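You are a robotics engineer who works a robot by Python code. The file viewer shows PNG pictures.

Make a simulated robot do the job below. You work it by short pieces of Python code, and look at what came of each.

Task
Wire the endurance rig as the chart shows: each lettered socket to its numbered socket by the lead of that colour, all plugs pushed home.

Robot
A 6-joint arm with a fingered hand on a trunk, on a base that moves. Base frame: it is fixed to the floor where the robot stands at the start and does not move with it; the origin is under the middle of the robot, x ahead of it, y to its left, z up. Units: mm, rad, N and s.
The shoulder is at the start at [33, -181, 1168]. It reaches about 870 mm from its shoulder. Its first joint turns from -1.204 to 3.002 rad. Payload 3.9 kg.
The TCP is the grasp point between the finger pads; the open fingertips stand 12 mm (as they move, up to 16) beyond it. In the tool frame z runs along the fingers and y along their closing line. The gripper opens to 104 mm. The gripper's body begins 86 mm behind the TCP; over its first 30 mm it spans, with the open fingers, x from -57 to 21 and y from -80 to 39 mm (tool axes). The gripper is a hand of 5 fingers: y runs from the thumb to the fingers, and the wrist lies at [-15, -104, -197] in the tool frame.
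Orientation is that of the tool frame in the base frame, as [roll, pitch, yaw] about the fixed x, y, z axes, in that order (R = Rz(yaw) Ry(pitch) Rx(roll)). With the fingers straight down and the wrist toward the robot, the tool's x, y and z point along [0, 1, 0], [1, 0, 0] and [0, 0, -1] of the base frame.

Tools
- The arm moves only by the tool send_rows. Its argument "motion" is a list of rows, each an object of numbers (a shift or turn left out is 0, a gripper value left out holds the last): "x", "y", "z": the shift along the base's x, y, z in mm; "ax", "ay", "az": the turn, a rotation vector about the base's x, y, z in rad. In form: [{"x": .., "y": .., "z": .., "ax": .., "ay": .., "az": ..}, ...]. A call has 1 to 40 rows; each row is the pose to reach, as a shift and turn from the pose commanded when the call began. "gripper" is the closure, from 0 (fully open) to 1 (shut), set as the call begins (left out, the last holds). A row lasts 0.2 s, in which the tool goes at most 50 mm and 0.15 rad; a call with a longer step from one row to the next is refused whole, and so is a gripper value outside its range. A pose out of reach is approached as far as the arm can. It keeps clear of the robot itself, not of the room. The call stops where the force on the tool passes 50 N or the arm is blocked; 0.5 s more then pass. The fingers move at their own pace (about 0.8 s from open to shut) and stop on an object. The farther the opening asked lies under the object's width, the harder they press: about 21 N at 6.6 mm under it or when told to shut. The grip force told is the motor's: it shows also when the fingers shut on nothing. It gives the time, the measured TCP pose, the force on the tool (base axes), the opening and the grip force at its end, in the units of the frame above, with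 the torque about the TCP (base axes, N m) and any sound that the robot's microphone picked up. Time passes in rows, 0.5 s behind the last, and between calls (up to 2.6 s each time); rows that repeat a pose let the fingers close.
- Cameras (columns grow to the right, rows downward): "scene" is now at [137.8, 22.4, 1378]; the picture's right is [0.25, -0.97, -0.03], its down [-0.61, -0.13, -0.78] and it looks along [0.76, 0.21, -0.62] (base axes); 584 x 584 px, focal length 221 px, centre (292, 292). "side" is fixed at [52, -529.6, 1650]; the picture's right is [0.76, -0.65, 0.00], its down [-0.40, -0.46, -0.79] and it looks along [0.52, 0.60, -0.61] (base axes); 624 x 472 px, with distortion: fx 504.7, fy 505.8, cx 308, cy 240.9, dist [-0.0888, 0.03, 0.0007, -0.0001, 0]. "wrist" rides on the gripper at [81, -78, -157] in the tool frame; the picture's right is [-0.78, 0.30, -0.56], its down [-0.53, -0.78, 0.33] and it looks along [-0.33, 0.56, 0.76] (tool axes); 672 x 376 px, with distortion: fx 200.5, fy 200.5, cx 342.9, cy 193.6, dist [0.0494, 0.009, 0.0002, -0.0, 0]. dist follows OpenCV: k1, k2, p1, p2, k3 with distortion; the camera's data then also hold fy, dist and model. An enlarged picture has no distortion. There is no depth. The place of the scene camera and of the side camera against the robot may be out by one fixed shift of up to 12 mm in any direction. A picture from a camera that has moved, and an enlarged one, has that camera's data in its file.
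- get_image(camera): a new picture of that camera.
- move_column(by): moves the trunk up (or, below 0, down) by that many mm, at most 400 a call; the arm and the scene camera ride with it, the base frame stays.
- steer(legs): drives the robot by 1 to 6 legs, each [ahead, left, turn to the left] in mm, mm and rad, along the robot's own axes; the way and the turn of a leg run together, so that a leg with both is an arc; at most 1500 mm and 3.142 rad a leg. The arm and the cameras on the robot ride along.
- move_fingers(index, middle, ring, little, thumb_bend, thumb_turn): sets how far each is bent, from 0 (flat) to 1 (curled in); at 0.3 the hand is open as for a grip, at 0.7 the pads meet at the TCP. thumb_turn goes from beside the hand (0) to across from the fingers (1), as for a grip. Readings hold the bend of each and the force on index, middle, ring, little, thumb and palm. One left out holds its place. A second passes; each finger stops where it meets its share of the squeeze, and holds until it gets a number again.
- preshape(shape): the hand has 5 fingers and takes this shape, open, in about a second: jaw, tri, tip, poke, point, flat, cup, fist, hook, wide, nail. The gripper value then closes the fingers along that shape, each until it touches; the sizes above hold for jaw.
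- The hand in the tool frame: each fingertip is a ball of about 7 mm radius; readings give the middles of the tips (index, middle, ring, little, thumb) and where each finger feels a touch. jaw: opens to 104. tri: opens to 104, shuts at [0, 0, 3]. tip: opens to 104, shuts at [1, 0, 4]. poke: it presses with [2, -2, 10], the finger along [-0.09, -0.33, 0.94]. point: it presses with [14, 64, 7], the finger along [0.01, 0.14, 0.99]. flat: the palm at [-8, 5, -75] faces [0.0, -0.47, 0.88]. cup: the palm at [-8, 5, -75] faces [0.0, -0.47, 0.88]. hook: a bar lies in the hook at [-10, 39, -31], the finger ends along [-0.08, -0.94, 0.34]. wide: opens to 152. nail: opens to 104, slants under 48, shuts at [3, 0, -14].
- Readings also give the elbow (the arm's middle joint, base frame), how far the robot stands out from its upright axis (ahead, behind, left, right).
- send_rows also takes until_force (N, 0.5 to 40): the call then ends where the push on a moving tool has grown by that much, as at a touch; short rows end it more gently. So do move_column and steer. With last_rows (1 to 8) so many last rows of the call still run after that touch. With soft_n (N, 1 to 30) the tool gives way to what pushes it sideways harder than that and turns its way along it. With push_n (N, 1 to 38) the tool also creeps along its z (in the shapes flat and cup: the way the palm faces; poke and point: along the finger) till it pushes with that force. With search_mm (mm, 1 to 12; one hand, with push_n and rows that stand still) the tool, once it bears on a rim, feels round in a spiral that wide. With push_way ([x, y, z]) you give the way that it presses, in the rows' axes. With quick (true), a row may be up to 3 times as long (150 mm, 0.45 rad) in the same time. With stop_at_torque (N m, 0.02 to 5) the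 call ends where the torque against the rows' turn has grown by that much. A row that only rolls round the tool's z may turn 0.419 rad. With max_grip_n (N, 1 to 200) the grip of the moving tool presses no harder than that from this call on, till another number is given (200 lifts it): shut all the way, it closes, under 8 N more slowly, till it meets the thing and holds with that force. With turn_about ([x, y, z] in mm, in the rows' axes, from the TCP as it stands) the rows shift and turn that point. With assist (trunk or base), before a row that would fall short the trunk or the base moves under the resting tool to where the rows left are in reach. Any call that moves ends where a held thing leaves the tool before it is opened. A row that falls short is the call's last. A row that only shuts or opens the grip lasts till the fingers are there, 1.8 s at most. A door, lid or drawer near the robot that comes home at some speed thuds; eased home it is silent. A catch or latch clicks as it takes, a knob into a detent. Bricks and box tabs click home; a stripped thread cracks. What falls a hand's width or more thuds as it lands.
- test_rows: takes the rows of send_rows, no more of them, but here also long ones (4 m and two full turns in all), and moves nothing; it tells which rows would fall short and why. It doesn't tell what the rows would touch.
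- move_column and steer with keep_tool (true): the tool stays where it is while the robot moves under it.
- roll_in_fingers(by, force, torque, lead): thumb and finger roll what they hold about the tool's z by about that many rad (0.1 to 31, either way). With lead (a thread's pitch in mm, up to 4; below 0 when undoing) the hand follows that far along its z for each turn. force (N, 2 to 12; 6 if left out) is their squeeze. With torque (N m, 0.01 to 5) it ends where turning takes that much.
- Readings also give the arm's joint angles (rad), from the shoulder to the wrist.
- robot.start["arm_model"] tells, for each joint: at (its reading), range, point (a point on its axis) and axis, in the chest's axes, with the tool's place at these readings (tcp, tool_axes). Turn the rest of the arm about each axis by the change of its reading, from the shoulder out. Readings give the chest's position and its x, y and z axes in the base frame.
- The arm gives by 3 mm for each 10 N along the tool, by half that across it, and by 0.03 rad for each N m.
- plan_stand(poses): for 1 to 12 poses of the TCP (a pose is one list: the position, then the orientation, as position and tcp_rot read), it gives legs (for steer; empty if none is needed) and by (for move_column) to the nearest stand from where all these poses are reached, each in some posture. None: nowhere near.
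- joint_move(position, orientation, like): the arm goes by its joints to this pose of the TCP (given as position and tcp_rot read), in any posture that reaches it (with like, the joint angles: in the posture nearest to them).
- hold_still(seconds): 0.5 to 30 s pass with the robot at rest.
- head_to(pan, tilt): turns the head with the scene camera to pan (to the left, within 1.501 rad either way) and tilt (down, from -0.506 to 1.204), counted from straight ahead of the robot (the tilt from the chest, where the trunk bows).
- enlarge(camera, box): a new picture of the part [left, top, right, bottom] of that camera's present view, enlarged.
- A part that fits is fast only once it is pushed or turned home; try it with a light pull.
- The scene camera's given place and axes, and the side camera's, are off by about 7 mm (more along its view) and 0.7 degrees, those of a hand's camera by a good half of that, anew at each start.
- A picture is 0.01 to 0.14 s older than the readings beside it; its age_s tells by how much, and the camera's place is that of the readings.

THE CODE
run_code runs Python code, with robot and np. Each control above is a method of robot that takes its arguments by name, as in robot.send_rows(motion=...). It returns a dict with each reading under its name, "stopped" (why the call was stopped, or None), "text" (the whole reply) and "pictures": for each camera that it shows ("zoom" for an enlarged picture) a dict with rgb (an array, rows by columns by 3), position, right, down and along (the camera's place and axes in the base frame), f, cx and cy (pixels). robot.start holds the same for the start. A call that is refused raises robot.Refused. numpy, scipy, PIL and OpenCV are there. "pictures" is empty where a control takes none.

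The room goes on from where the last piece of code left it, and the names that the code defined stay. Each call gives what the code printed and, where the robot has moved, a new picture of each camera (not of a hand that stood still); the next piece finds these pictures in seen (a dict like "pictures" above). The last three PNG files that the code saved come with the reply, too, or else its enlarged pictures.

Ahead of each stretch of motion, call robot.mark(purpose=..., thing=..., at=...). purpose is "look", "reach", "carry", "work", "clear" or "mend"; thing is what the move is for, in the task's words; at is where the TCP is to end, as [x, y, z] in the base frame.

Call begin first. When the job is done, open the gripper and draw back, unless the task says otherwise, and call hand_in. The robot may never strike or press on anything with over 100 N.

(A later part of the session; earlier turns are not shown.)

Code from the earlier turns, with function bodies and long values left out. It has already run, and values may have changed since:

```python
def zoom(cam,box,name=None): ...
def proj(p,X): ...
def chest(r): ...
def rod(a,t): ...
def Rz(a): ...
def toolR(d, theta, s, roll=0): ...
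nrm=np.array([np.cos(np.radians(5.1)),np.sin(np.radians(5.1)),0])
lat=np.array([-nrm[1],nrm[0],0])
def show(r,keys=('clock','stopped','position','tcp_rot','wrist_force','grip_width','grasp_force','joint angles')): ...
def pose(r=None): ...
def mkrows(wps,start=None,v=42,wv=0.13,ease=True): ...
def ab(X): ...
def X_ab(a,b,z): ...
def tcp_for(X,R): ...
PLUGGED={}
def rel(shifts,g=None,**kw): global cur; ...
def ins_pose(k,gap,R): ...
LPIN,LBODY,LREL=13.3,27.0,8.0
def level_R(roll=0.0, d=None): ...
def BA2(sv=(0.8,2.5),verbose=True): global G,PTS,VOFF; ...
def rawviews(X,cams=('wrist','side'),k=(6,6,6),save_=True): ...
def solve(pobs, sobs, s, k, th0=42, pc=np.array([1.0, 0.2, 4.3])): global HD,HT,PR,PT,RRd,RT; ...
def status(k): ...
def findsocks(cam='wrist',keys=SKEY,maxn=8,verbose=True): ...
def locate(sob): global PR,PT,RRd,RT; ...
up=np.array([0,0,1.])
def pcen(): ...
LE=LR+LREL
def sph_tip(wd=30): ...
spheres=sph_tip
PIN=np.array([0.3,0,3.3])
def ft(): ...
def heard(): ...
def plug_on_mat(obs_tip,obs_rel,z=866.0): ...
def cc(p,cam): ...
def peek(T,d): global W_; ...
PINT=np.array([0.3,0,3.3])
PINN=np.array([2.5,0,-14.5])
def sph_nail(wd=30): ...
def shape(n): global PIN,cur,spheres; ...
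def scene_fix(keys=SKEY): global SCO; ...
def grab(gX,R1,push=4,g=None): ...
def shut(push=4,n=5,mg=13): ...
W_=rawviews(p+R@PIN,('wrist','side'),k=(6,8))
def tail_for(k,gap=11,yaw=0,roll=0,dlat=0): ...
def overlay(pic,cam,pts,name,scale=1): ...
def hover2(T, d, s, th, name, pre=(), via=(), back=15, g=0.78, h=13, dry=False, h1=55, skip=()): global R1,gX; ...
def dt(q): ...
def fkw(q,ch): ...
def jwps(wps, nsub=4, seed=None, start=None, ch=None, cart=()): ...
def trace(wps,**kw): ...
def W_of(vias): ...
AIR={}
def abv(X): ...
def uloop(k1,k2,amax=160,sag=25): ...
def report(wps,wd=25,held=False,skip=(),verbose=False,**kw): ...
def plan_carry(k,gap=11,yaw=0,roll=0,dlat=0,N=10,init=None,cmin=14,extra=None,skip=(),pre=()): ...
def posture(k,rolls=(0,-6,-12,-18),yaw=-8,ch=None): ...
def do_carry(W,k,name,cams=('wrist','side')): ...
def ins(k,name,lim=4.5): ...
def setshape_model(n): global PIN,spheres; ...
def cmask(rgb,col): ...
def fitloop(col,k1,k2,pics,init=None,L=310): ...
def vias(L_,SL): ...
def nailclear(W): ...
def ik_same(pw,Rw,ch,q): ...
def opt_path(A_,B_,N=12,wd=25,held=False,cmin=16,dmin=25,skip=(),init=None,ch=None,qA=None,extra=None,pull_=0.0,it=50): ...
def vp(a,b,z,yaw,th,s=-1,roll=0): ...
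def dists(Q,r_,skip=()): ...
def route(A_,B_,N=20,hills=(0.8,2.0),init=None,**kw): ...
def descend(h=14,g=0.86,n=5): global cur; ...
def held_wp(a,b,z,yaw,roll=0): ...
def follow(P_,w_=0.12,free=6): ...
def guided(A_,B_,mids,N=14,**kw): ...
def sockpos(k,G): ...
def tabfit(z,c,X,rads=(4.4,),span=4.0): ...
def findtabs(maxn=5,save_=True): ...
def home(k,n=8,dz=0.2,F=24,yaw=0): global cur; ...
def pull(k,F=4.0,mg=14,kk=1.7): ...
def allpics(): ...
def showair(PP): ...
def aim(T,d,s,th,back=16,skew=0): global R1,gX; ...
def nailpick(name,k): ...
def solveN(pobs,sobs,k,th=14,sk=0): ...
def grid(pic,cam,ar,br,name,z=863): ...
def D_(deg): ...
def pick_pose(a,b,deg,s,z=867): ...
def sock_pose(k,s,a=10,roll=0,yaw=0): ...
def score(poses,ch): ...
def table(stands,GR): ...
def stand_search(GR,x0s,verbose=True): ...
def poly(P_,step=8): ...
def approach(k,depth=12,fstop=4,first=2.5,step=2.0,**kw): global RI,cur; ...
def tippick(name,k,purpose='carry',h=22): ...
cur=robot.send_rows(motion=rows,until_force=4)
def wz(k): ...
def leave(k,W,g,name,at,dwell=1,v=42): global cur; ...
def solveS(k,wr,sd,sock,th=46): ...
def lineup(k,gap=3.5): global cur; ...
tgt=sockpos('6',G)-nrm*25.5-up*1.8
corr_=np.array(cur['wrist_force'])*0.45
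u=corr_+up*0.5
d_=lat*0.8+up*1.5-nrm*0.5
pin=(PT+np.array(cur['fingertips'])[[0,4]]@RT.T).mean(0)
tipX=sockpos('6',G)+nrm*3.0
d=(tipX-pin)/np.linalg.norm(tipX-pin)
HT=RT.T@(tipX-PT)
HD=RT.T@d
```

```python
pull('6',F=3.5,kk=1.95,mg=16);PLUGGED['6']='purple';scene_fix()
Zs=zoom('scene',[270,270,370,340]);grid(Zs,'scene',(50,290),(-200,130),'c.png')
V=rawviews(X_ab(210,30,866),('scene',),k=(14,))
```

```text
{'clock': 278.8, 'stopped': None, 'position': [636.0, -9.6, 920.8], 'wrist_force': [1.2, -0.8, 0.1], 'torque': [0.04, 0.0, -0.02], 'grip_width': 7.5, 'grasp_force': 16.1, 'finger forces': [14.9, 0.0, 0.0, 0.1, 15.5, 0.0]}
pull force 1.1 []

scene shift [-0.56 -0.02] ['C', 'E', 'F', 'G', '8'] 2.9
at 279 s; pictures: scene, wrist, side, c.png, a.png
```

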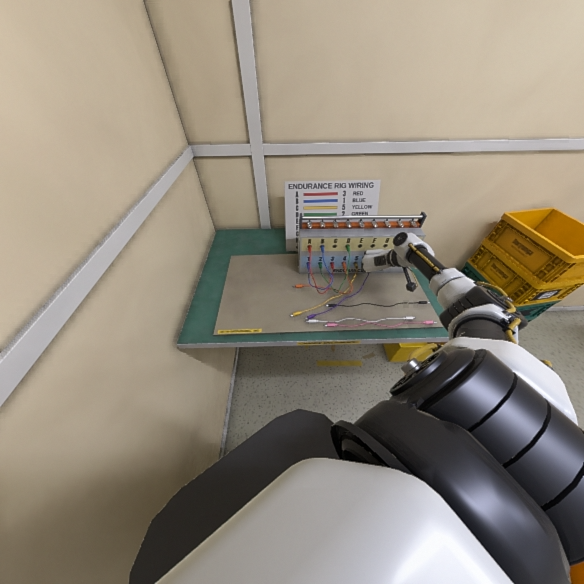

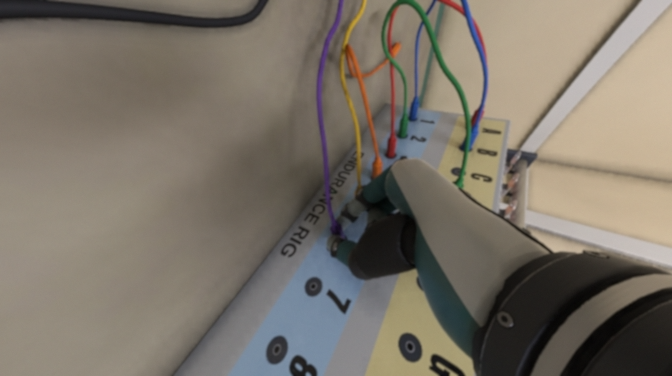

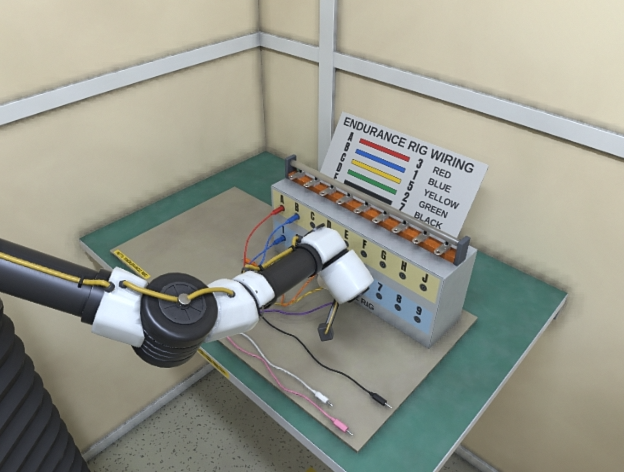

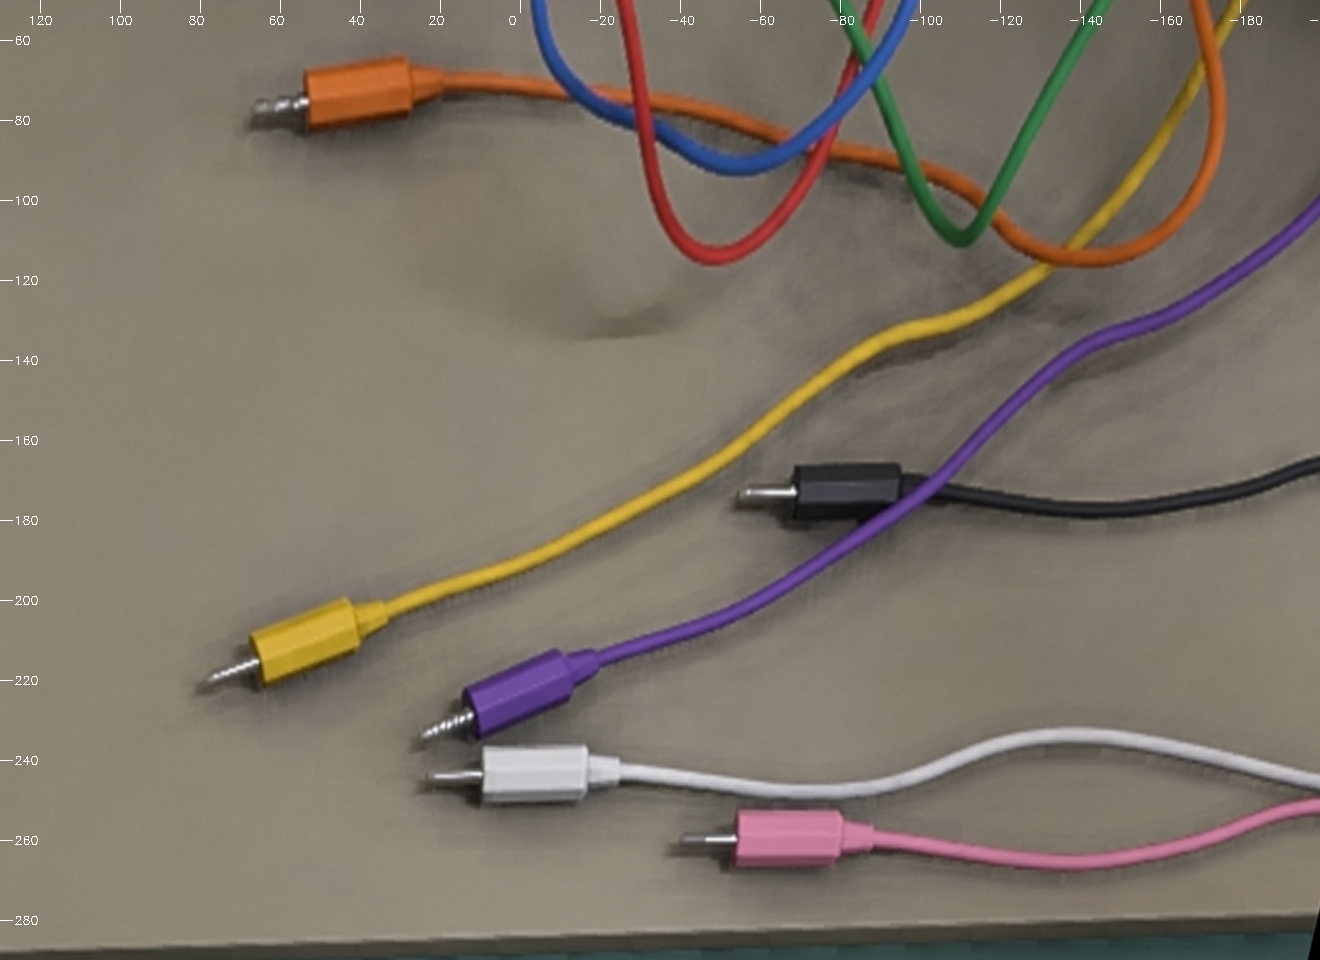

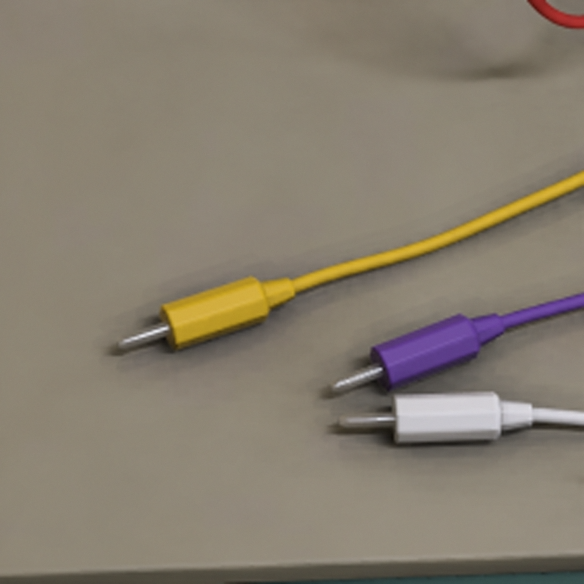

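```python
cn=cc(V['scene'],'scene');TyL,dyL=plug_on_mat([(cn,117,348)],[(cn,294,286)])
Vo=rawviews(X_ab(75,42,866),('scene',),k=(16,))
def clr(p_,R_,sph):
    A=np.array(list(sph.values()));names=list(sph);return {k:(float(round(v_.min()+(10 if k=='mat' else 0),1)),names[v_.argmin()]) for k,v_ in dists(abv(p_+A[:,:3]@R_.T),A[:,3]).items()}
AIR['purple']=poly([(36,-240,919),(70,-232,908),(105,-200,885),(135,-150,864)])
for a,b in ((76,38),(100,100),(105,112),(110,125)):
    P_=pick_pose(a,b,100,1);print('nail',a,b,clr(*P_,sph_nail(14)),score([P_],chest(cur))[0][:2])
for a,b in ((76,38),(105,112)):
    P_=pick_pose(a,b,-77,-1);print('tip',a,b,clr(*P_,sph_tip(20)),score([P_],chest(cur))[0][:2])
```

```text
tip [223.79  78.62 866.  ] dir 117.2 len 49.1
nail 76 38 {'rig': (33.1, 'ipip'), 'rail': (55.1, 'ipip'), 'mat': (-0.5, 'itip'), 'plugs': (10.6, 'lmcp'), 'cords': (-20.9, 'palm')} (np.float64(0.5681846493078507), np.float64(223.99))
nail 100 100 {'rig': (66.2, 'lmcp'), 'rail': (88.2, 'lmcp'), 'mat': (-0.5, 'itip'), 'plugs': (37.2, 'lmcp'), 'cords': (17.2, 'palm')} (np.float64(0.4292996698515273), np.float64(245.97))
nail 105 112 {'rig': (71.9, 'lmcp'), 'rail': (93.4, 'lmcp'), 'mat': (-0.5, 'itip'), 'plugs': (48.9, 'lmcp'), 'cords': (29.4, 'palm')} (np.float64(0.4016018663911592), np.float64(249.45))
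nail 110 125 {'rig': (79.3, 'lmcp'), 'rail': (100.0, 'lmcp'), 'mat': (-0.5, 'itip'), 'plugs': (61.8, 'lmcp'), 'cords': (42.8, 'palm')} (np.float64(0.3724536057811787), np.float64(252.82))
tip 76 38 {'rig': (52.2, 'itip'), 'rail': (71.8, 'ipip'), 'mat': (-0.8, 'itip'), 'plugs': (38.6, 'lpip'), 'cords': (34.3, 'rpip')} (np.float64(0.2908862608090311), np.float64(251.78))
tip 105 112 {'rig': (109.7, 'itip'), 'rail': (128.7, 'lpip'), 'mat': (-0.8, 'itip'), 'plugs': (116.8, 'lpip'), 'cords': (107.0, 'lpip')} (np.float64(0.1771135141900423), np.float64(231.56))
at 279 s; pictures: a.png
```

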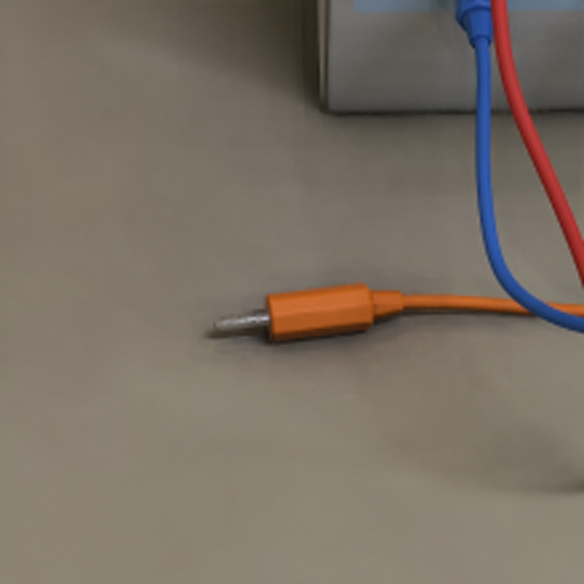

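```python
cn=cc(Vo['scene'],'scene');ToL,doL=plug_on_mat([(cn,214,326)],[(cn,404,300)])
R1=toolR(-doL,np.radians(45),-1);gX=ToL-doL*(LPIN+13);gX[2]=867.5
p,R=pose();Ra=rod(up,-0.08)@R
A_=(p-nrm*12+up*26+R@PIN-Ra@PIN,Ra);B_=(tcp_for(gX+up*45+doL*8,R1),R1)
W=[(p-nrm*4+up*12,R),A_]+route(A_,B_,N=20,wd=24,cmin=20,dmin=35,skip=('orange','yellow','purple'))+[(tcp_for(gX+up*14,R1),R1)]
report(W,wd=22)
```

```text
tip [ 81.23  67.11 866.  ] dir 104.5 len 48.8
rows 20 det 60.15 margin 0.08 err 0.3 dq 0.36 {'rig': (14.7, 'itip', 0), 'rail': (36.7, 'itip', 0), 'mat': (13.7, 'itip', 19), 'plugs': (7.7, 'itip', 0), 'cords': (8.4, 'itip', 15)}
 pinch [[22, -241, 937], [32, -239, 949], [42, -236, 956], [55, -232, 963], [69, -228, 970], [85, -225, 978], [101, -219, 984], [117, -213, 990], [132, -204, 995], [143, -192, 997], [148, -174, 998], [148, -145, 1002], [145, -108, 1014], [141, -69, 1021], [132, -29, 1014], [120, 7, 998], [103, 29, 970], [86, 43, 936], [77, 48, 900], [77, 41, 882]]
every row is in reach
at 279 s; pictures: scene, wrist, side
```

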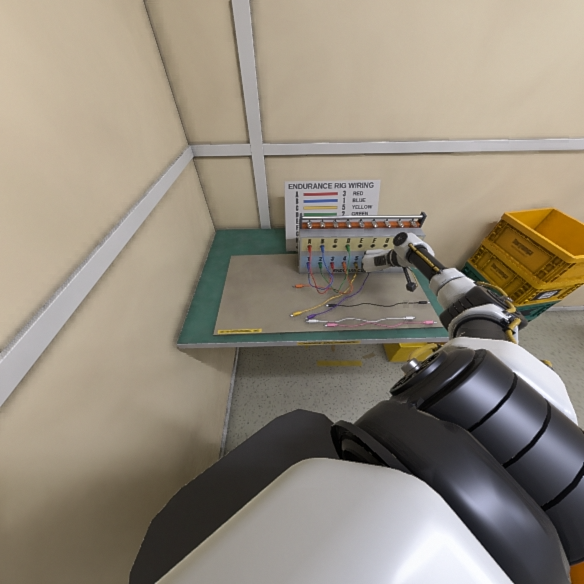

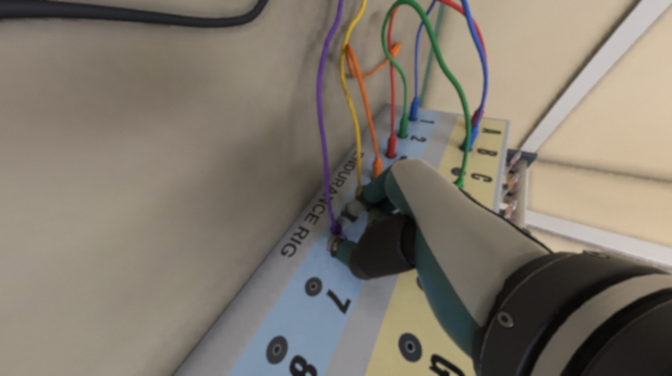

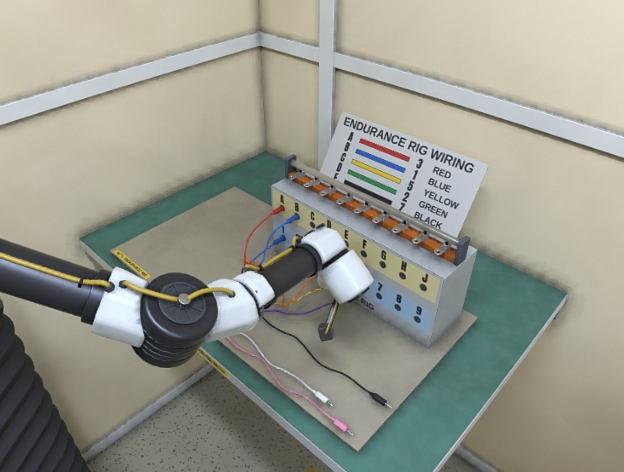

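```python
B_=(tcp_for(gX+up*50+doL*14,R1),R1)
W=[(p-nrm*4+up*12,R),A_]+route(A_,B_,N=26,wd=24,cmin=32,dmin=35,skip=('orange','yellow','purple'))+[(tcp_for(gX+up*14,R1),R1)]
if report(W,wd=22):
    rel([-nrm*1.8]);print('pull',np.array(cur['wrist_force'])@nrm,heard())
    leave('6',W,0.81,'orange lead, left plug',tcp_for(gX,R1),dwell=1);ft();peek(ToL,doL)
```

```text
rows 20 det 52.07 margin 0.08 err 0.2 dq 0.32 {'rig': (14.6, 'itip', 0), 'rail': (36.6, 'itip', 0), 'mat': (13.7, 'itip', 19), 'plugs': (7.5, 'itip', 0), 'cords': (16.2, 'itip', 0)}
 pinch [[22, -241, 937], [34, -243, 952], [47, -242, 962], [57, -238, 973], [69, -234, 986], [81, -227, 999], [95, -217, 1011], [108, -201, 1019], [119, -182, 1026], [127, -160, 1032], [131, -132, 1036], [131, -97, 1039], [132, -57, 1037], [135, -17, 1029], [132, 17, 1009], [117, 35, 981], [102, 45, 954], [85, 53, 930], [77, 51, 900], [77, 41, 882]]
every row is in reach
{'clock': 279.5, 'stopped': None, 'position': [634.0, -9.8, 921.9], 'wrist_force': [4.5, -1.6, 1.1], 'torque': [0.01, -0.01, -0.02], 'grip_width': 7.4, 'grasp_force': 16.5, 'finger forces': [14.0, 0.1, 0.0, 0.1, 14.8, 0.0]}
pull 4.3491611711848845 []
every row is in reach
{'clock': 284.2, 'stopped': None, 'position': [553.3, 269.6, 881.8], 'tcp_rot': [-3.126, 0.786, 1.845], 'wrist_force': [-0.1, 0.1, 0.5], 'grip_width': 17.6, 'grasp_force': 0.0, 'joint angles': [0.55, 0.066, 0.0, 0.853, -0.92, -1.115, 0.421]}
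[] err [ 1.45  1.55 -2.25]
  tips [0.5, 17.4, 4.3] [0.8, -18.1, 3.4] touch None
wrist fingers [[403.0, 98.0], [334.0, 293.0]] pinch,tip,relief [[305.0, 185.0], [258.0, 99.0], [325.0, 244.0]]
side fingers [[356.0, 191.0], [278.0, 250.0]] pinch,tip,relief [[320.0, 253.0], [254.0, 225.0], [379.0, 284.0]]
at 284 s; pictures: scene, wrist, side, a.png, b.png
```

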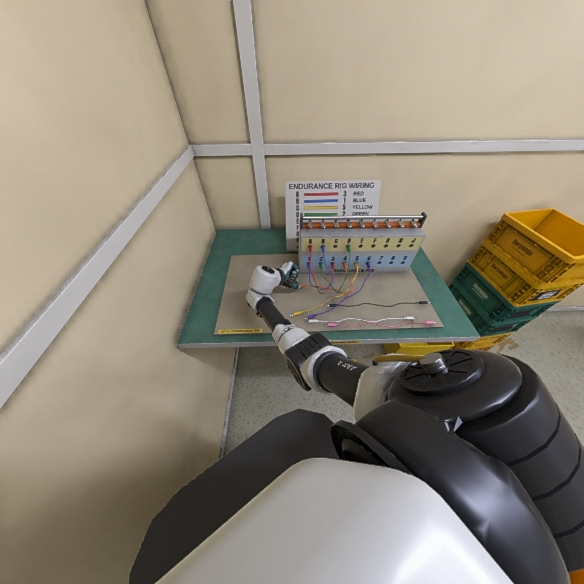

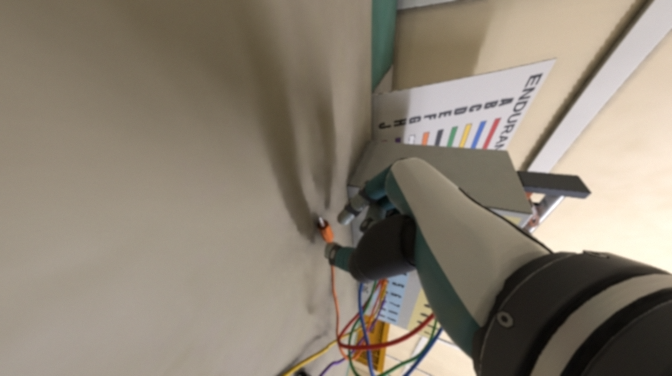

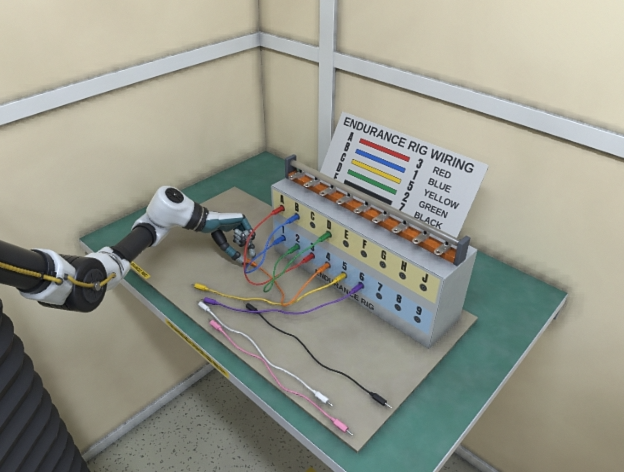

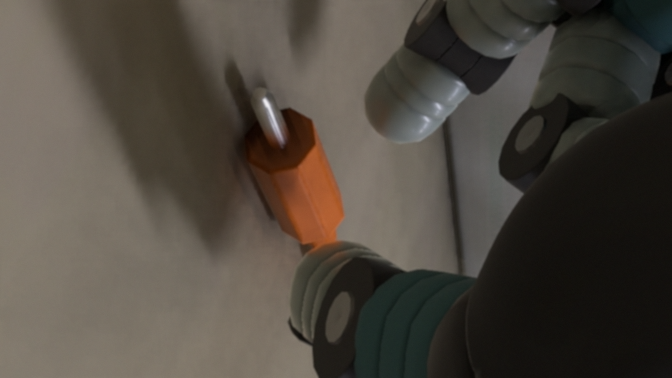

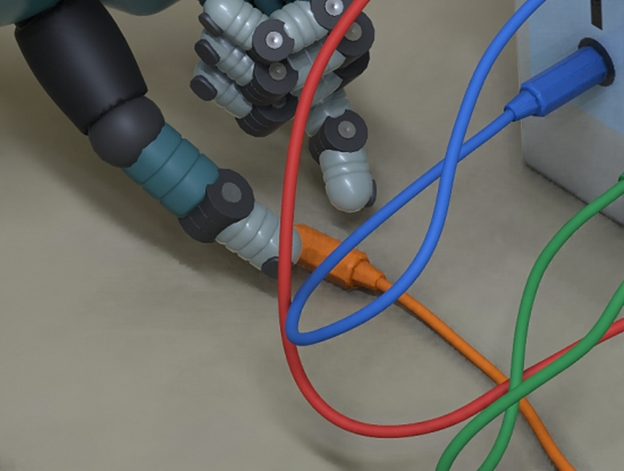

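```python
gX=gX+nrm*1.0
ok=grab(gX,R1,g=0.83,push=7);shut(push=7)
if min(cur['finger forces'][0],cur['finger forces'][4])>4:
    p,R=pose();d_=X_ab(100,105,0)-X_ab(*ab(p+R@PIN)[:2],0)
    robot.mark(purpose='carry',thing='orange lead, left plug: out from under the loops',at=(p+d_).tolist())
    rel([up*5,up*9+d_*0.15,up*10+d_*0.45,up*10+d_*0.75,up*8+d_*0.95,up*5.0+d_]);ft();print(ab(pose()[0]+pose()[1]@PIN))
    gX=pose()[0]+pose()[1]@PIN;peek(gX+doL*26,doL)
```

```text
{'clock': 284.9, 'stopped': None, 'position': [552.2, 267.5, 871.4], 'wrist_force': [0.0, -0.4, -0.3], 'torque': [0.01, 0.01, 0.0], 'grip_width': 16.5, 'grasp_force': 0.1, 'finger forces': [0.1, 0.0, 0.0, 0.1, 0.0, 0.0]}
{'clock': 286.0, 'stopped': None, 'position': [552.1, 266.7, 869.8], 'wrist_force': [-0.5, -0.5, 6.3], 'torque': [-0.03, -0.12, 0.02], 'grip_width': 20.0, 'grasp_force': 0.6, 'finger forces': [5.9, 0.0, 0.0, 0.1, 0.9, 0.0]}
  tips [-0.5, 15.8, 3.9] [0.1, -17.3, 3.1] touch [[4.0, 17.4, 12.4], None, None, None, [2.9, -20.2, 12.1]]
  pinch [ 76.65  39.82 867.25] target [ 75.8   41.19 867.5 ]
{'clock': 287.4, 'stopped': None, 'position': [554.9, 267.7, 868.9], 'wrist_force': [2.3, -0.6, 7.7], 'torque': [0.01, -0.1, 0.01], 'grip_width': 14.1, 'grasp_force': 12.9, 'finger forces': [14.2, 0.1, 0.0, 0.0, 8.2, 0.0]}
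  tips [0.7, 11.6, 2.6] [-0.3, -8.6, 1.4] touch [[2.3, 9.8, 6.2], None, None, None, [1.6, -4.3, 2.0]]
  pinch [ 73.76  40.59 866.35]
{'clock': 289.6, 'stopped': None, 'position': [519.9, 329.1, 870.5], 'wrist_force': [0.3, -0.1, 2.1], 'torque': [-0.01, 0.0, 0.0], 'grip_width': 12.8, 'grasp_force': 6.1, 'finger forces': [3.8, 0.1, 0.0, 0.1, 4.5, 0.1]}
  tips [0.8, 11.5, 2.5] [1.8, -10.9, 2.4] touch [[1.3, 5.0, 4.1], None, None, None, [1.5, -5.4, 3.9]]
[103.5  104.73 867.94]
wrist fingers [[329.0, 120.0], [279.0, 242.0]] pinch,tip,relief [[306.0, 184.0], [274.0, 100.0], [329.0, 246.0]]
side fingers [[342.0, 234.0], [291.0, 273.0]] pinch,tip,relief [[319.0, 255.0], [257.0, 225.0], [376.0, 282.0]]
at 290 s; pictures: scene, wrist, side, a.png, b.png
```

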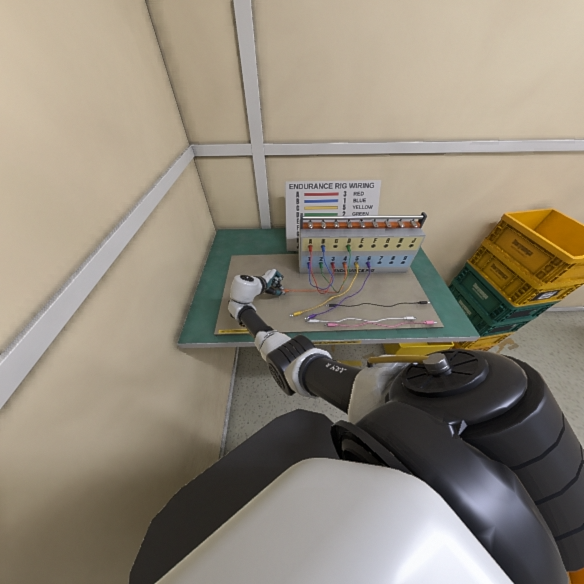

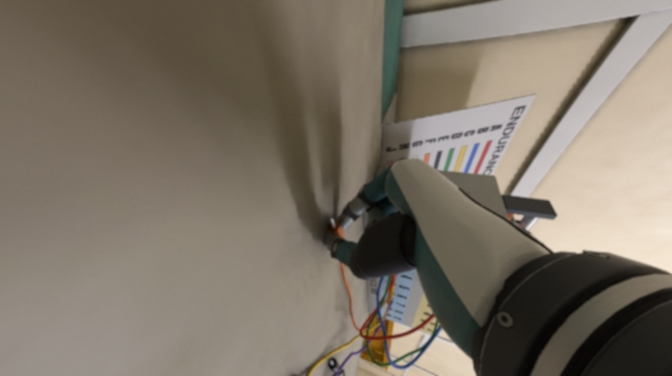

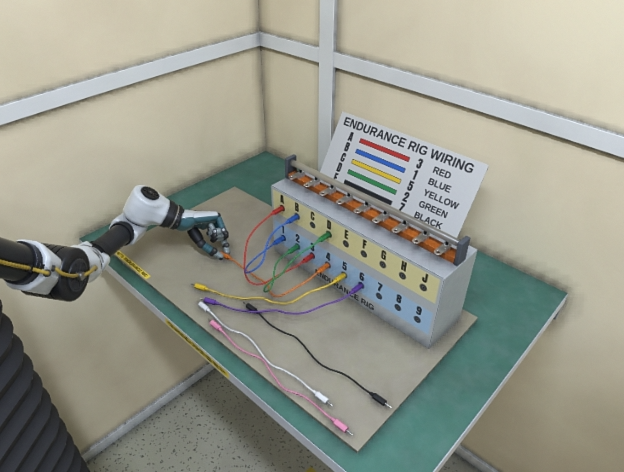

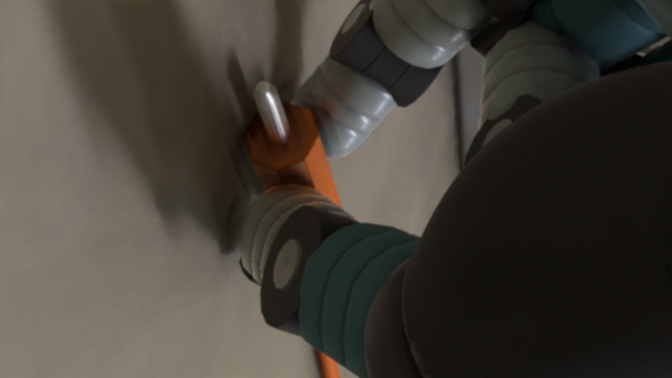

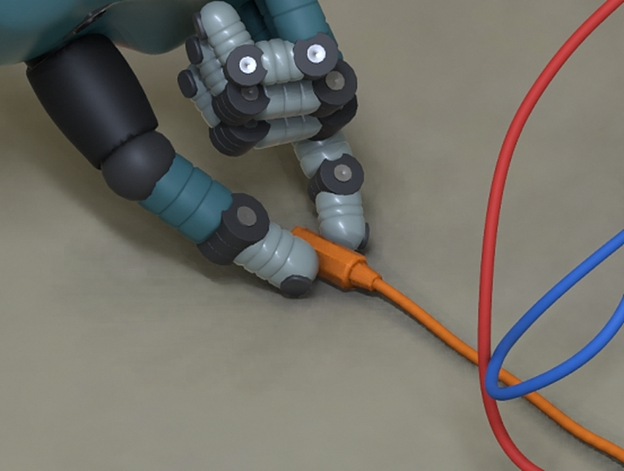

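```python
AIR['orange']=poly([(36,-144,919),(70,-135,903),(100,-90,872),(105,-40,863)])
V=rawviews(X_ab(211,50,866),('side',),k=(9,));cs=cc(V['side'],'side');print(proj(cs,[TyL,TyL-dyL*LE]).round())
Rg=toolR(dyL,np.radians(14),1);gXg=TyL-dyL*(LPIN+17);gXg[2]=867.5
print(clr(gXg-Rg@PINN,Rg,sph_nail(14)),clr(gXg+up*55-Rg@PINN,Rg,sph_nail(104)))
p,R=pose();A_=(p+up*22,R);B_=(gXg+up*55-Rg@PINN,Rg)
W=[(p+up*8,R),A_]+opt_path(A_,B_,N=10,wd=24,cmin=20,dmin=35)
if report(W,wd=22):
    robot.mark(purpose='reach',thing='yellow lead, left plug',at=(gXg-Rg@PINN).tolist())
    rows,pp,rr=mkrows(W);cur=robot.send_rows(motion=[dict(z=1.0)]+rows,gripper=0.82);show(cur);print(heard())
    shape('nail');gX=gXg.copy();R1=Rg;peek(TyL,dyL)
```

```text
[[215. 211.]
 [381. 260.]]
{'rig': (160.7, 'lmcp'), 'rail': (182.7, 'lmcp'), 'mat': (0.0, 'itip'), 'plugs': (117.9, 'lmcp'), 'cords': (19.5, 'lmcp')} {'rig': (139.1, 'idip'), 'rail': (159.5, 'idip'), 'mat': (55.0, 'itip'), 'plugs': (117.2, 'idip'), 'cords': (36.4, 'lmcp')}
rows 12 det 149.19 margin 0.18 err 0.1 dq 0.28 {'rig': (62.7, 'lmcp', 5), 'rail': (84.0, 'lmcp', 5), 'mat': (22.2, 'itip', 0), 'plugs': (39.1, 'lmcp', 6), 'cords': (3.0, 'ldip', 7)}
 pinch [[103, 105, 890], [101, 95, 896], [101, 86, 898], [103, 78, 899], [107, 71, 899], [114, 65, 898], [126, 57, 897], [146, 14, 902], [143, 13, 908], [173, 44, 905], [204, 55, 904], [213, 53, 905]]
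every row is in reach
{'clock': 292.6, 'stopped': None, 'position': [415.9, 262.7, 909.2], 'tcp_rot': [-3.14, -0.242, 2.045], 'wrist_force': [0.4, 0.0, 0.5], 'grip_width': 18.4, 'grasp_force': 0.1, 'joint angles': [-0.073, 0.545, 0.0, 1.941, 0.494, -1.134, 0.485]}
[]
wrist fingers [[490.0, -115.0], [262.0, 558.0]] pinch,tip,relief [[328.0, 204.0], [178.0, 137.0], [415.0, 248.0]]
side fingers [[401.0, 42.0], [185.0, 293.0]] pinch,tip,relief [[320.0, 256.0], [231.0, 233.0], [378.0, 276.0]]
at 294 s; pictures: scene, wrist, side, a.png, b.png
```

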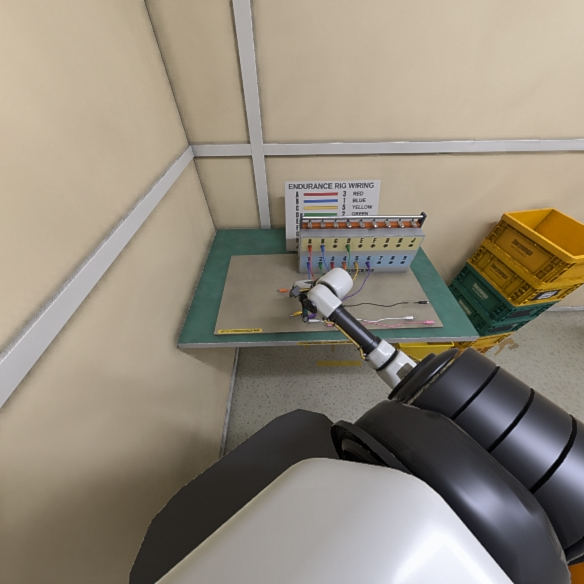

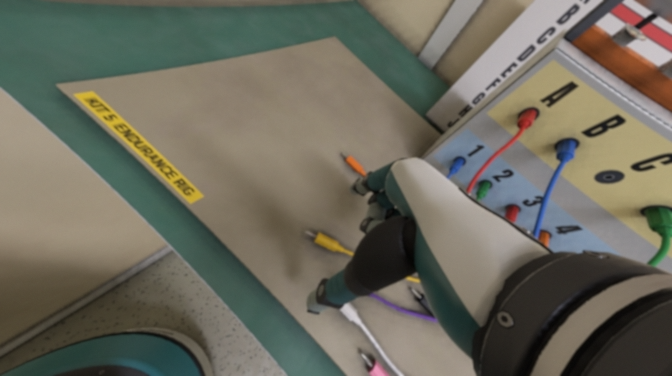

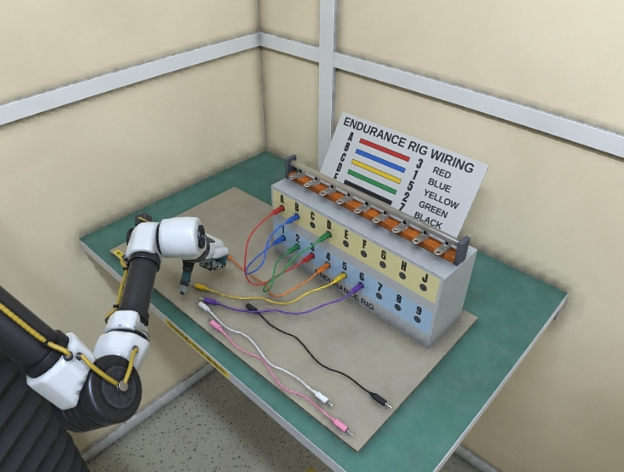

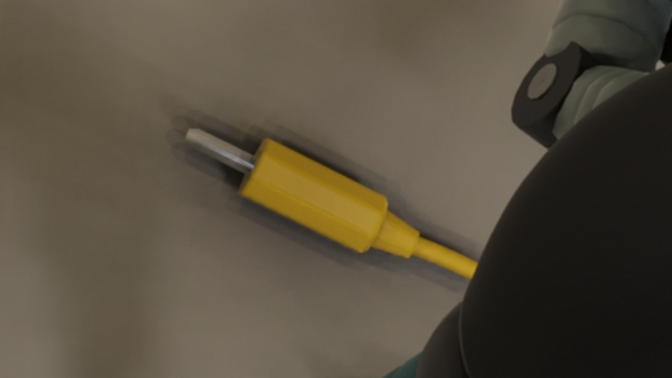

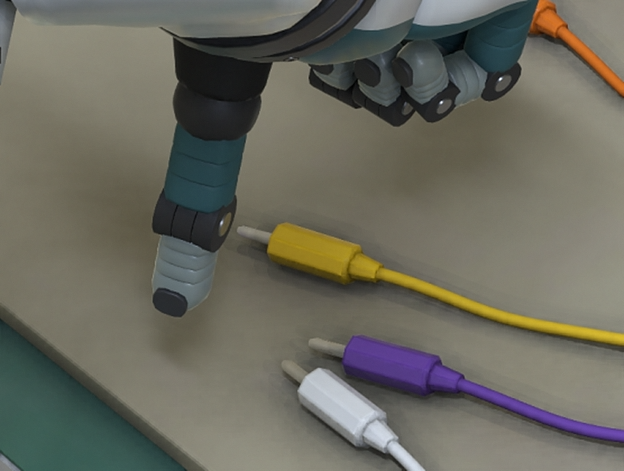

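```python
cw,cs=cc(W_['wrist'],'wrist'),cc(W_['side'],'side')
TyL,dyL=plug_on_mat([(cw,187,134),(cs,238,230)],[(cw,415,245),(cs,380,273)])
aim(TyL,dyL,1,14,17);descend();peek(TyL,dyL)
```

```text
tri [221.92  77.86 866.25] [0.3, 0.3] spread [[222.2, 77.9], [221.4, 78.2]]
   tri [204.36  33.45 866.19] [0.4, 0.4] spread [[204.7, 33.5], [203.8, 33.8]]
tip [221.8   78.04 866.  ] dir 116.4 len 47.8
{'clock': 298.7, 'stopped': None, 'position': [417.4, 266.6, 866.0], 'tcp_rot': [-3.138, -0.243, 2.029], 'wrist_force': [-0.1, -1.0, 0.4], 'grip_width': 14.4, 'grasp_force': 0.1, 'joint angles': [-0.065, 0.457, 0.0, 1.82, 0.445, -1.047, 0.415]}
  tips [2.6, 14.9, -14.9] [2.1, -15.3, -14.5] touch None
wrist fingers [[374.0, 86.0], [315.0, 268.0]] pinch,tip,relief [[324.0, 206.0], [146.0, 127.0], [425.0, 259.0]]
side fingers [[335.0, 184.0], [279.0, 251.0]] pinch,tip,relief [[318.0, 254.0], [229.0, 231.0], [375.0, 275.0]]
at 299 s; pictures: scene, wrist, side, a.png, b.png
```

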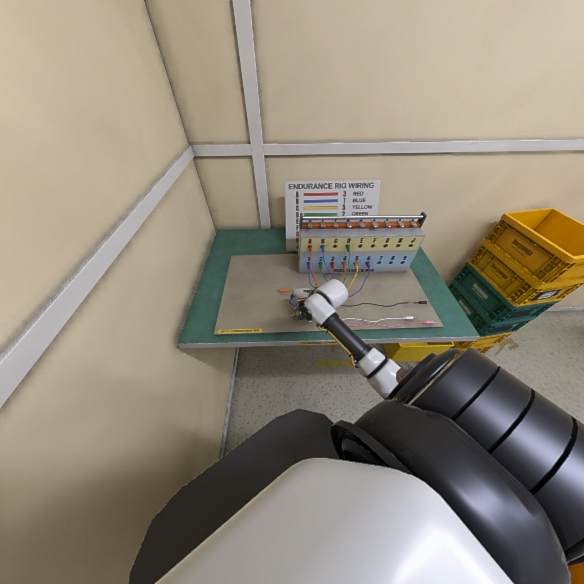

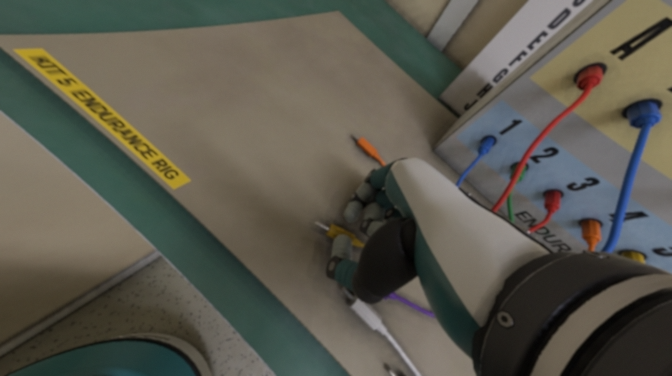

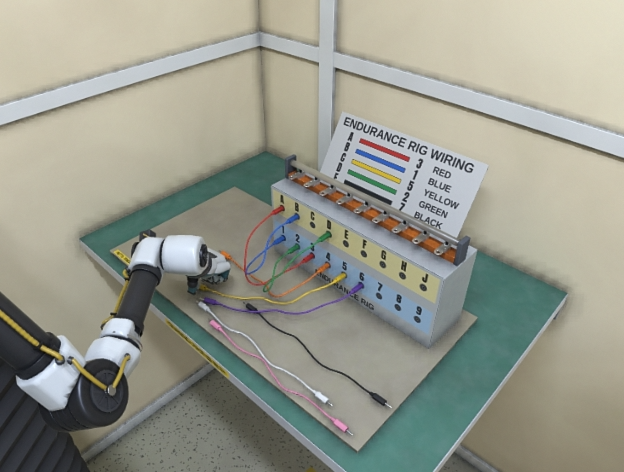

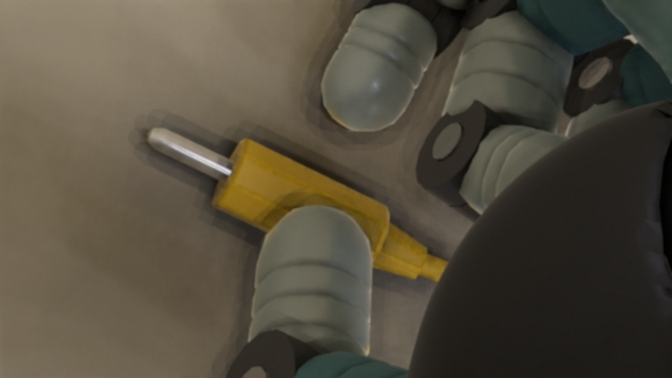

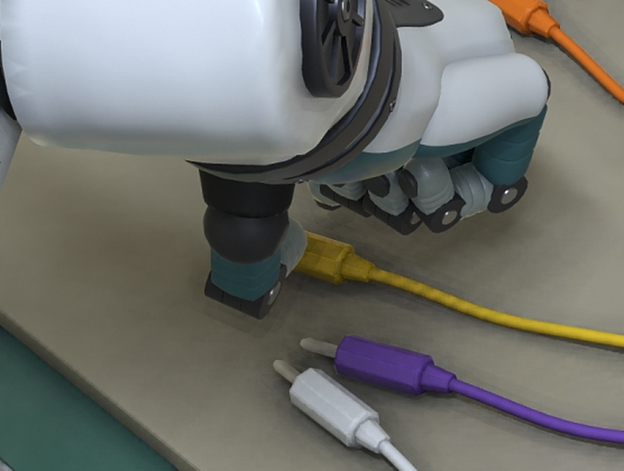

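```python
gX=gX+Rz(np.pi/2)@dyL*0.8
nailpick('yellow lead, left plug','C')
```

```text
{'clock': 299.4, 'stopped': None, 'position': [416.7, 264.1, 854.8], 'wrist_force': [-0.6, 0.6, 0.4], 'torque': [-0.01, -0.01, 0.01], 'grip_width': 14.4, 'grasp_force': 0.0, 'finger forces': [0.1, 0.0, 0.1, 0.0, 0.0, 0.1]}
{'clock': 300.1, 'stopped': None, 'position': [418.0, 263.9, 852.4], 'wrist_force': [0.2, -0.1, 0.6], 'torque': [-0.05, 0.02, 0.04], 'grip_width': 14.4, 'grasp_force': 0.0, 'finger forces': [0.0, 0.0, 0.0, 0.1, 0.9, 0.0]}
  tips [2.6, 14.9, -14.9] [3.5, -15.0, -14.8] touch [None, None, None, None, [-0.6, -9.5, -6.6]]
  pinch [210.47  49.44 867.08] target [211.42  49.57 867.5 ]
False 867.0755182729956
{'clock': 302.4, 'stopped': None, 'position': [417.1, 262.1, 852.0], 'wrist_force': [0.6, 0.1, 2.7], 'torque': [0.0, -0.01, 0.01], 'grip_width': 7.2, 'grasp_force': 11.5, 'finger forces': [10.4, 0.0, 0.1, 0.1, 10.9, 0.0]}
  tips [3.6, 9.8, -13.5] [3.1, -11.1, -15.8] touch [[3.3, 6.0, -14.1], None, None, None, [2.4, -5.2, -13.6]]
  pinch [211.52  47.72 866.68]
[[3.3, 6.0, -14.1], None, None, None, [2.4, -5.2, -13.6]]
{'clock': 303.4, 'stopped': None, 'position': [417.1, 263.8, 871.9], 'wrist_force': [0.9, 0.1, -0.5], 'torque': [-0.01, 0.0, -0.02], 'grip_width': 6.8, 'grasp_force': 10.3, 'finger forces': [9.1, 0.0, 0.0, 0.0, 8.7, 0.0]}
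  tips [3.6, 9.8, -13.5] [2.7, -10.7, -14.2] touch [[3.0, 4.8, -14.2], None, None, None, [2.4, -6.0, -13.9]]
True
wrist tip,front,rear,relief,socket [[201.0, 130.0], [284.0, 169.0], [445.0, 247.0], [497.0, 272.0], [2133.0, -217.0]]
side tip,front,rear,relief,socket [[254.0, 220.0], [293.0, 232.0], [374.0, 256.0], [400.0, 264.0], [1232.0, -186.0]]
at 303 s; pictures: scene, wrist, side, a.png, b.png
```

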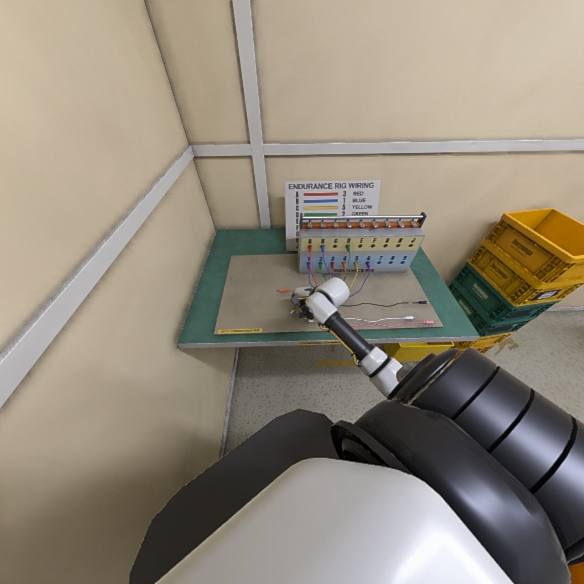

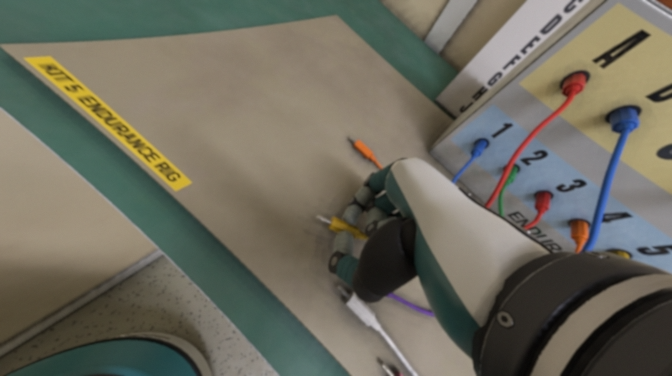

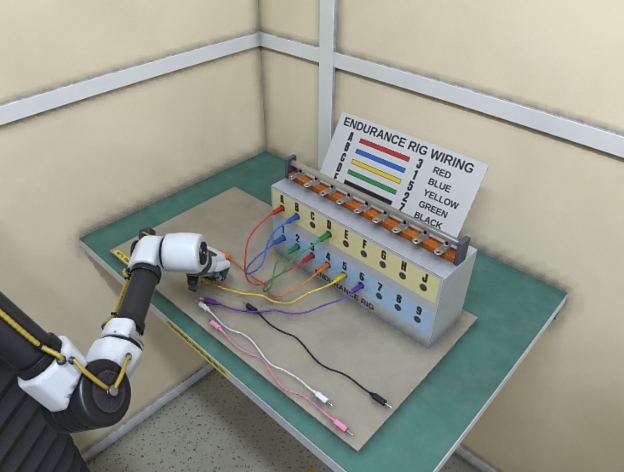

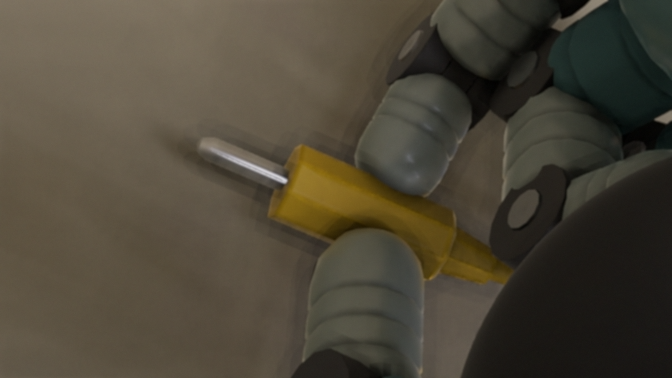

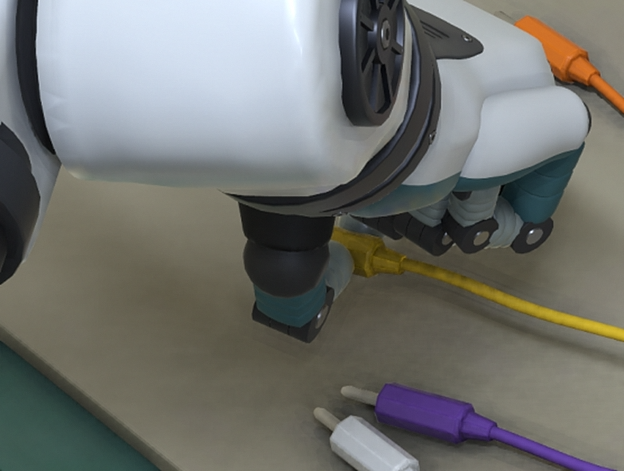

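```python
e=solve([('wrist',W_['wrist'],0,199,145),('wrist',W_['wrist'],LPIN,285,181),('wrist',W_['wrist'],LE,497,271),('side',W_['side'],LE,405,264)],findsocks(maxn=2),1,'C',14,pc=pcen())
e=solveN([('wrist',W_['wrist'],0,199,145),('wrist',W_['wrist'],LPIN,285,181),('wrist',W_['wrist'],LE,497,271),('side',W_['side'],LE,405,264)],[],'C')
posture('C',rolls=(6,9,12),yaw=0)
del AIR['yellow']
def guard(W,lim=8,wd=10,held=True,skip=(),ends=(1,1),**kw):
    rows,pp,rr=mkrows(W,**kw);A=np.array(list(spheres(wd).values()),float)
    if held: A=np.vstack([A,[list(HT-HD*L)+[r_] for L,r_ in ((2,3),(19,7),(35,7),(50,4))]])
    m=[min(d_.min()+(10 if k=='mat' else 0) for k,d_ in dists(abv(p_+A[:,:3]@R_.T),A[:,3],skip).items()) for p_,R_ in zip(pp,rr)]
    print('clearances',np.round(m).astype(int).tolist());return min(m[ends[0]:len(m)-ends[1]])>=lim
p,R=pose();R3=level_R(np.radians(9));p3=ins_pose('C',11,R3)
A_=(p+up*8-dyL*6-nrm*5,R);B_=(p3-nrm*16+up*5,R3)
mids=[held_wp(228,-30,905,106),held_wp(225,-100,925,92),held_wp(190,-120,980,62),held_wp(125,-104,1018,30,5)]
W=[A_]+guided(A_,B_,mids,N=18,wd=10,held=True,cmin=16,dmin=35)+[(p3,R3)]
report(W,wd=10,held=True,v=32,wv=0.12);guard(W,v=32,wv=0.12)
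print([(round(np.degrees(np.arctan2(*(R_@HD)[[1,0]]))),round(np.degrees(np.arcsin((R_@HD)[2]))),round(np.degrees(np.arcsin(R_[2,1])))) for p_,R_ in W])
```

```text
HT [31.47 -2.92 -7.22] theta 12.4 skew -3.5 pinch from tip 29.4 dpose [ 0.48  0.1   0.34 -0.06  0.03  0.08  0.    0.  ]
res [ 0.3 -0.1 -0.4 -0.2  0.4  0.  -0.1  0.1] [] [ 0.1  0.4 -0.3]
tip - socket (a,b,z) [ 223.63  174.6  -116.29] yaw 115.0 pitch 1.6
HT [31.09 -2.13 -5.82] theta 14.3 skew -2.3 pinch from tip 29.3 dpose [ 0.54  0.07  0.35 -0.06  0.04  0.09  0.    0.  ]
res [ 0.2 -0.4 -0.6 -0.4  0.7  0.6 -0.1  0.1] [] [ 0.2  0.3 -0.7]
tip - socket (a,b,z) [ 222.82  174.83 -117.74] yaw 113.8 pitch -0.3
6 [(-222.5, 0.41, 0.1), (-263.48, 0.3, 0.1), (-269.48, 0.26, 0.3), (-272.94, 0.23, 0.0)] [ 0.89  0.41  0.    0.7  -0.33 -1.6   1.96] {'rig': (7.8, 'tip', 0), 'rail': (29.8, 'tip', 0), 'mat': (137.0, 'itip', 0), 'plugB': (2.8, 'tip', 0), 'plugD': (4.0, 'idip', 0)}
9 [(-224.8, 0.39, 0.1), (-260.24, 0.29, 0.1), (-264.87, 0.25, 0.3), (-266.84, 0.22, 0.0)] [ 0.88  0.43  0.    0.74 -0.26 -1.61  1.95] {'rig': (7.8, 'tip', 0), 'rail': (29.8, 'tip', 0), 'mat': (136.4, 'itip', 0), 'plugB': (4.3, 'tip', 0), 'plugD': (2.9, 'idip', 0)}
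12 [(-225.53, 0.39, 0.1), (-256.07, 0.28, 0.1), (-259.46, 0.25, 0.3), (-260.08, 0.21, 0.0)] [ 0.87  0.45  0.    0.77 -0.2  -1.62  1.95] {'rig': (7.8, 'tip', 0), 'rail': (29.8, 'tip', 0), 'mat': (135.7, 'itip', 0), 'plugB': (5.9, 'tip', 0), 'plugD': (1.8, 'idip', 0)}
rows 19 det 37.09 margin 0.14 err 0.1 dq 0.22 {'rig': (10.0, 'pin', 18), 'rail': (32.0, 'pin', 18), 'mat': (27.3, 'body', 0), 'plugs': (4.8, 'idip', 18), 'cords': (7.3, 'idip', 18)}
 pinch [[215, 38, 896], [221, 7, 900], [225, -22, 905], [227, -49, 911], [227, -71, 917], [225, -89, 923], [220, -102, 931], [213, -109, 943], [204, -115, 958], [192, -117, 973], [178, -117, 987], [163, -115, 999], [146, -111, 1009], [129, -108, 1015], [110, -105, 1018], [92, -103, 1018], [73, -100, 1016], [55, -97, 1010], [41, -97, 1006]]
every row is in reach
clearances [21, 18, 24, 22, 29, 38, 35, 36, 38, 31, 29, 31, 34, 32, 27, 21, 16, 11, 5]
[(119, 0, 0), (112, 0, -1), (106, 0, -2), (100, 0, -3), (94, 0, -4), (87, 0, -5), (81, 0, -5), (74, -1, -5), (68, -1, -5), (61, -1, -4), (55, -1, -4), (49, 0, -5), (43, 0, -5), (37, 0, -6), (31, 0, -7), (24, 0, -7), (18, 0, -8), (11, 0, -9), (5, 0, -9), (5, 0, -9)]
at 303 s; pictures: scene, wrist, side
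```

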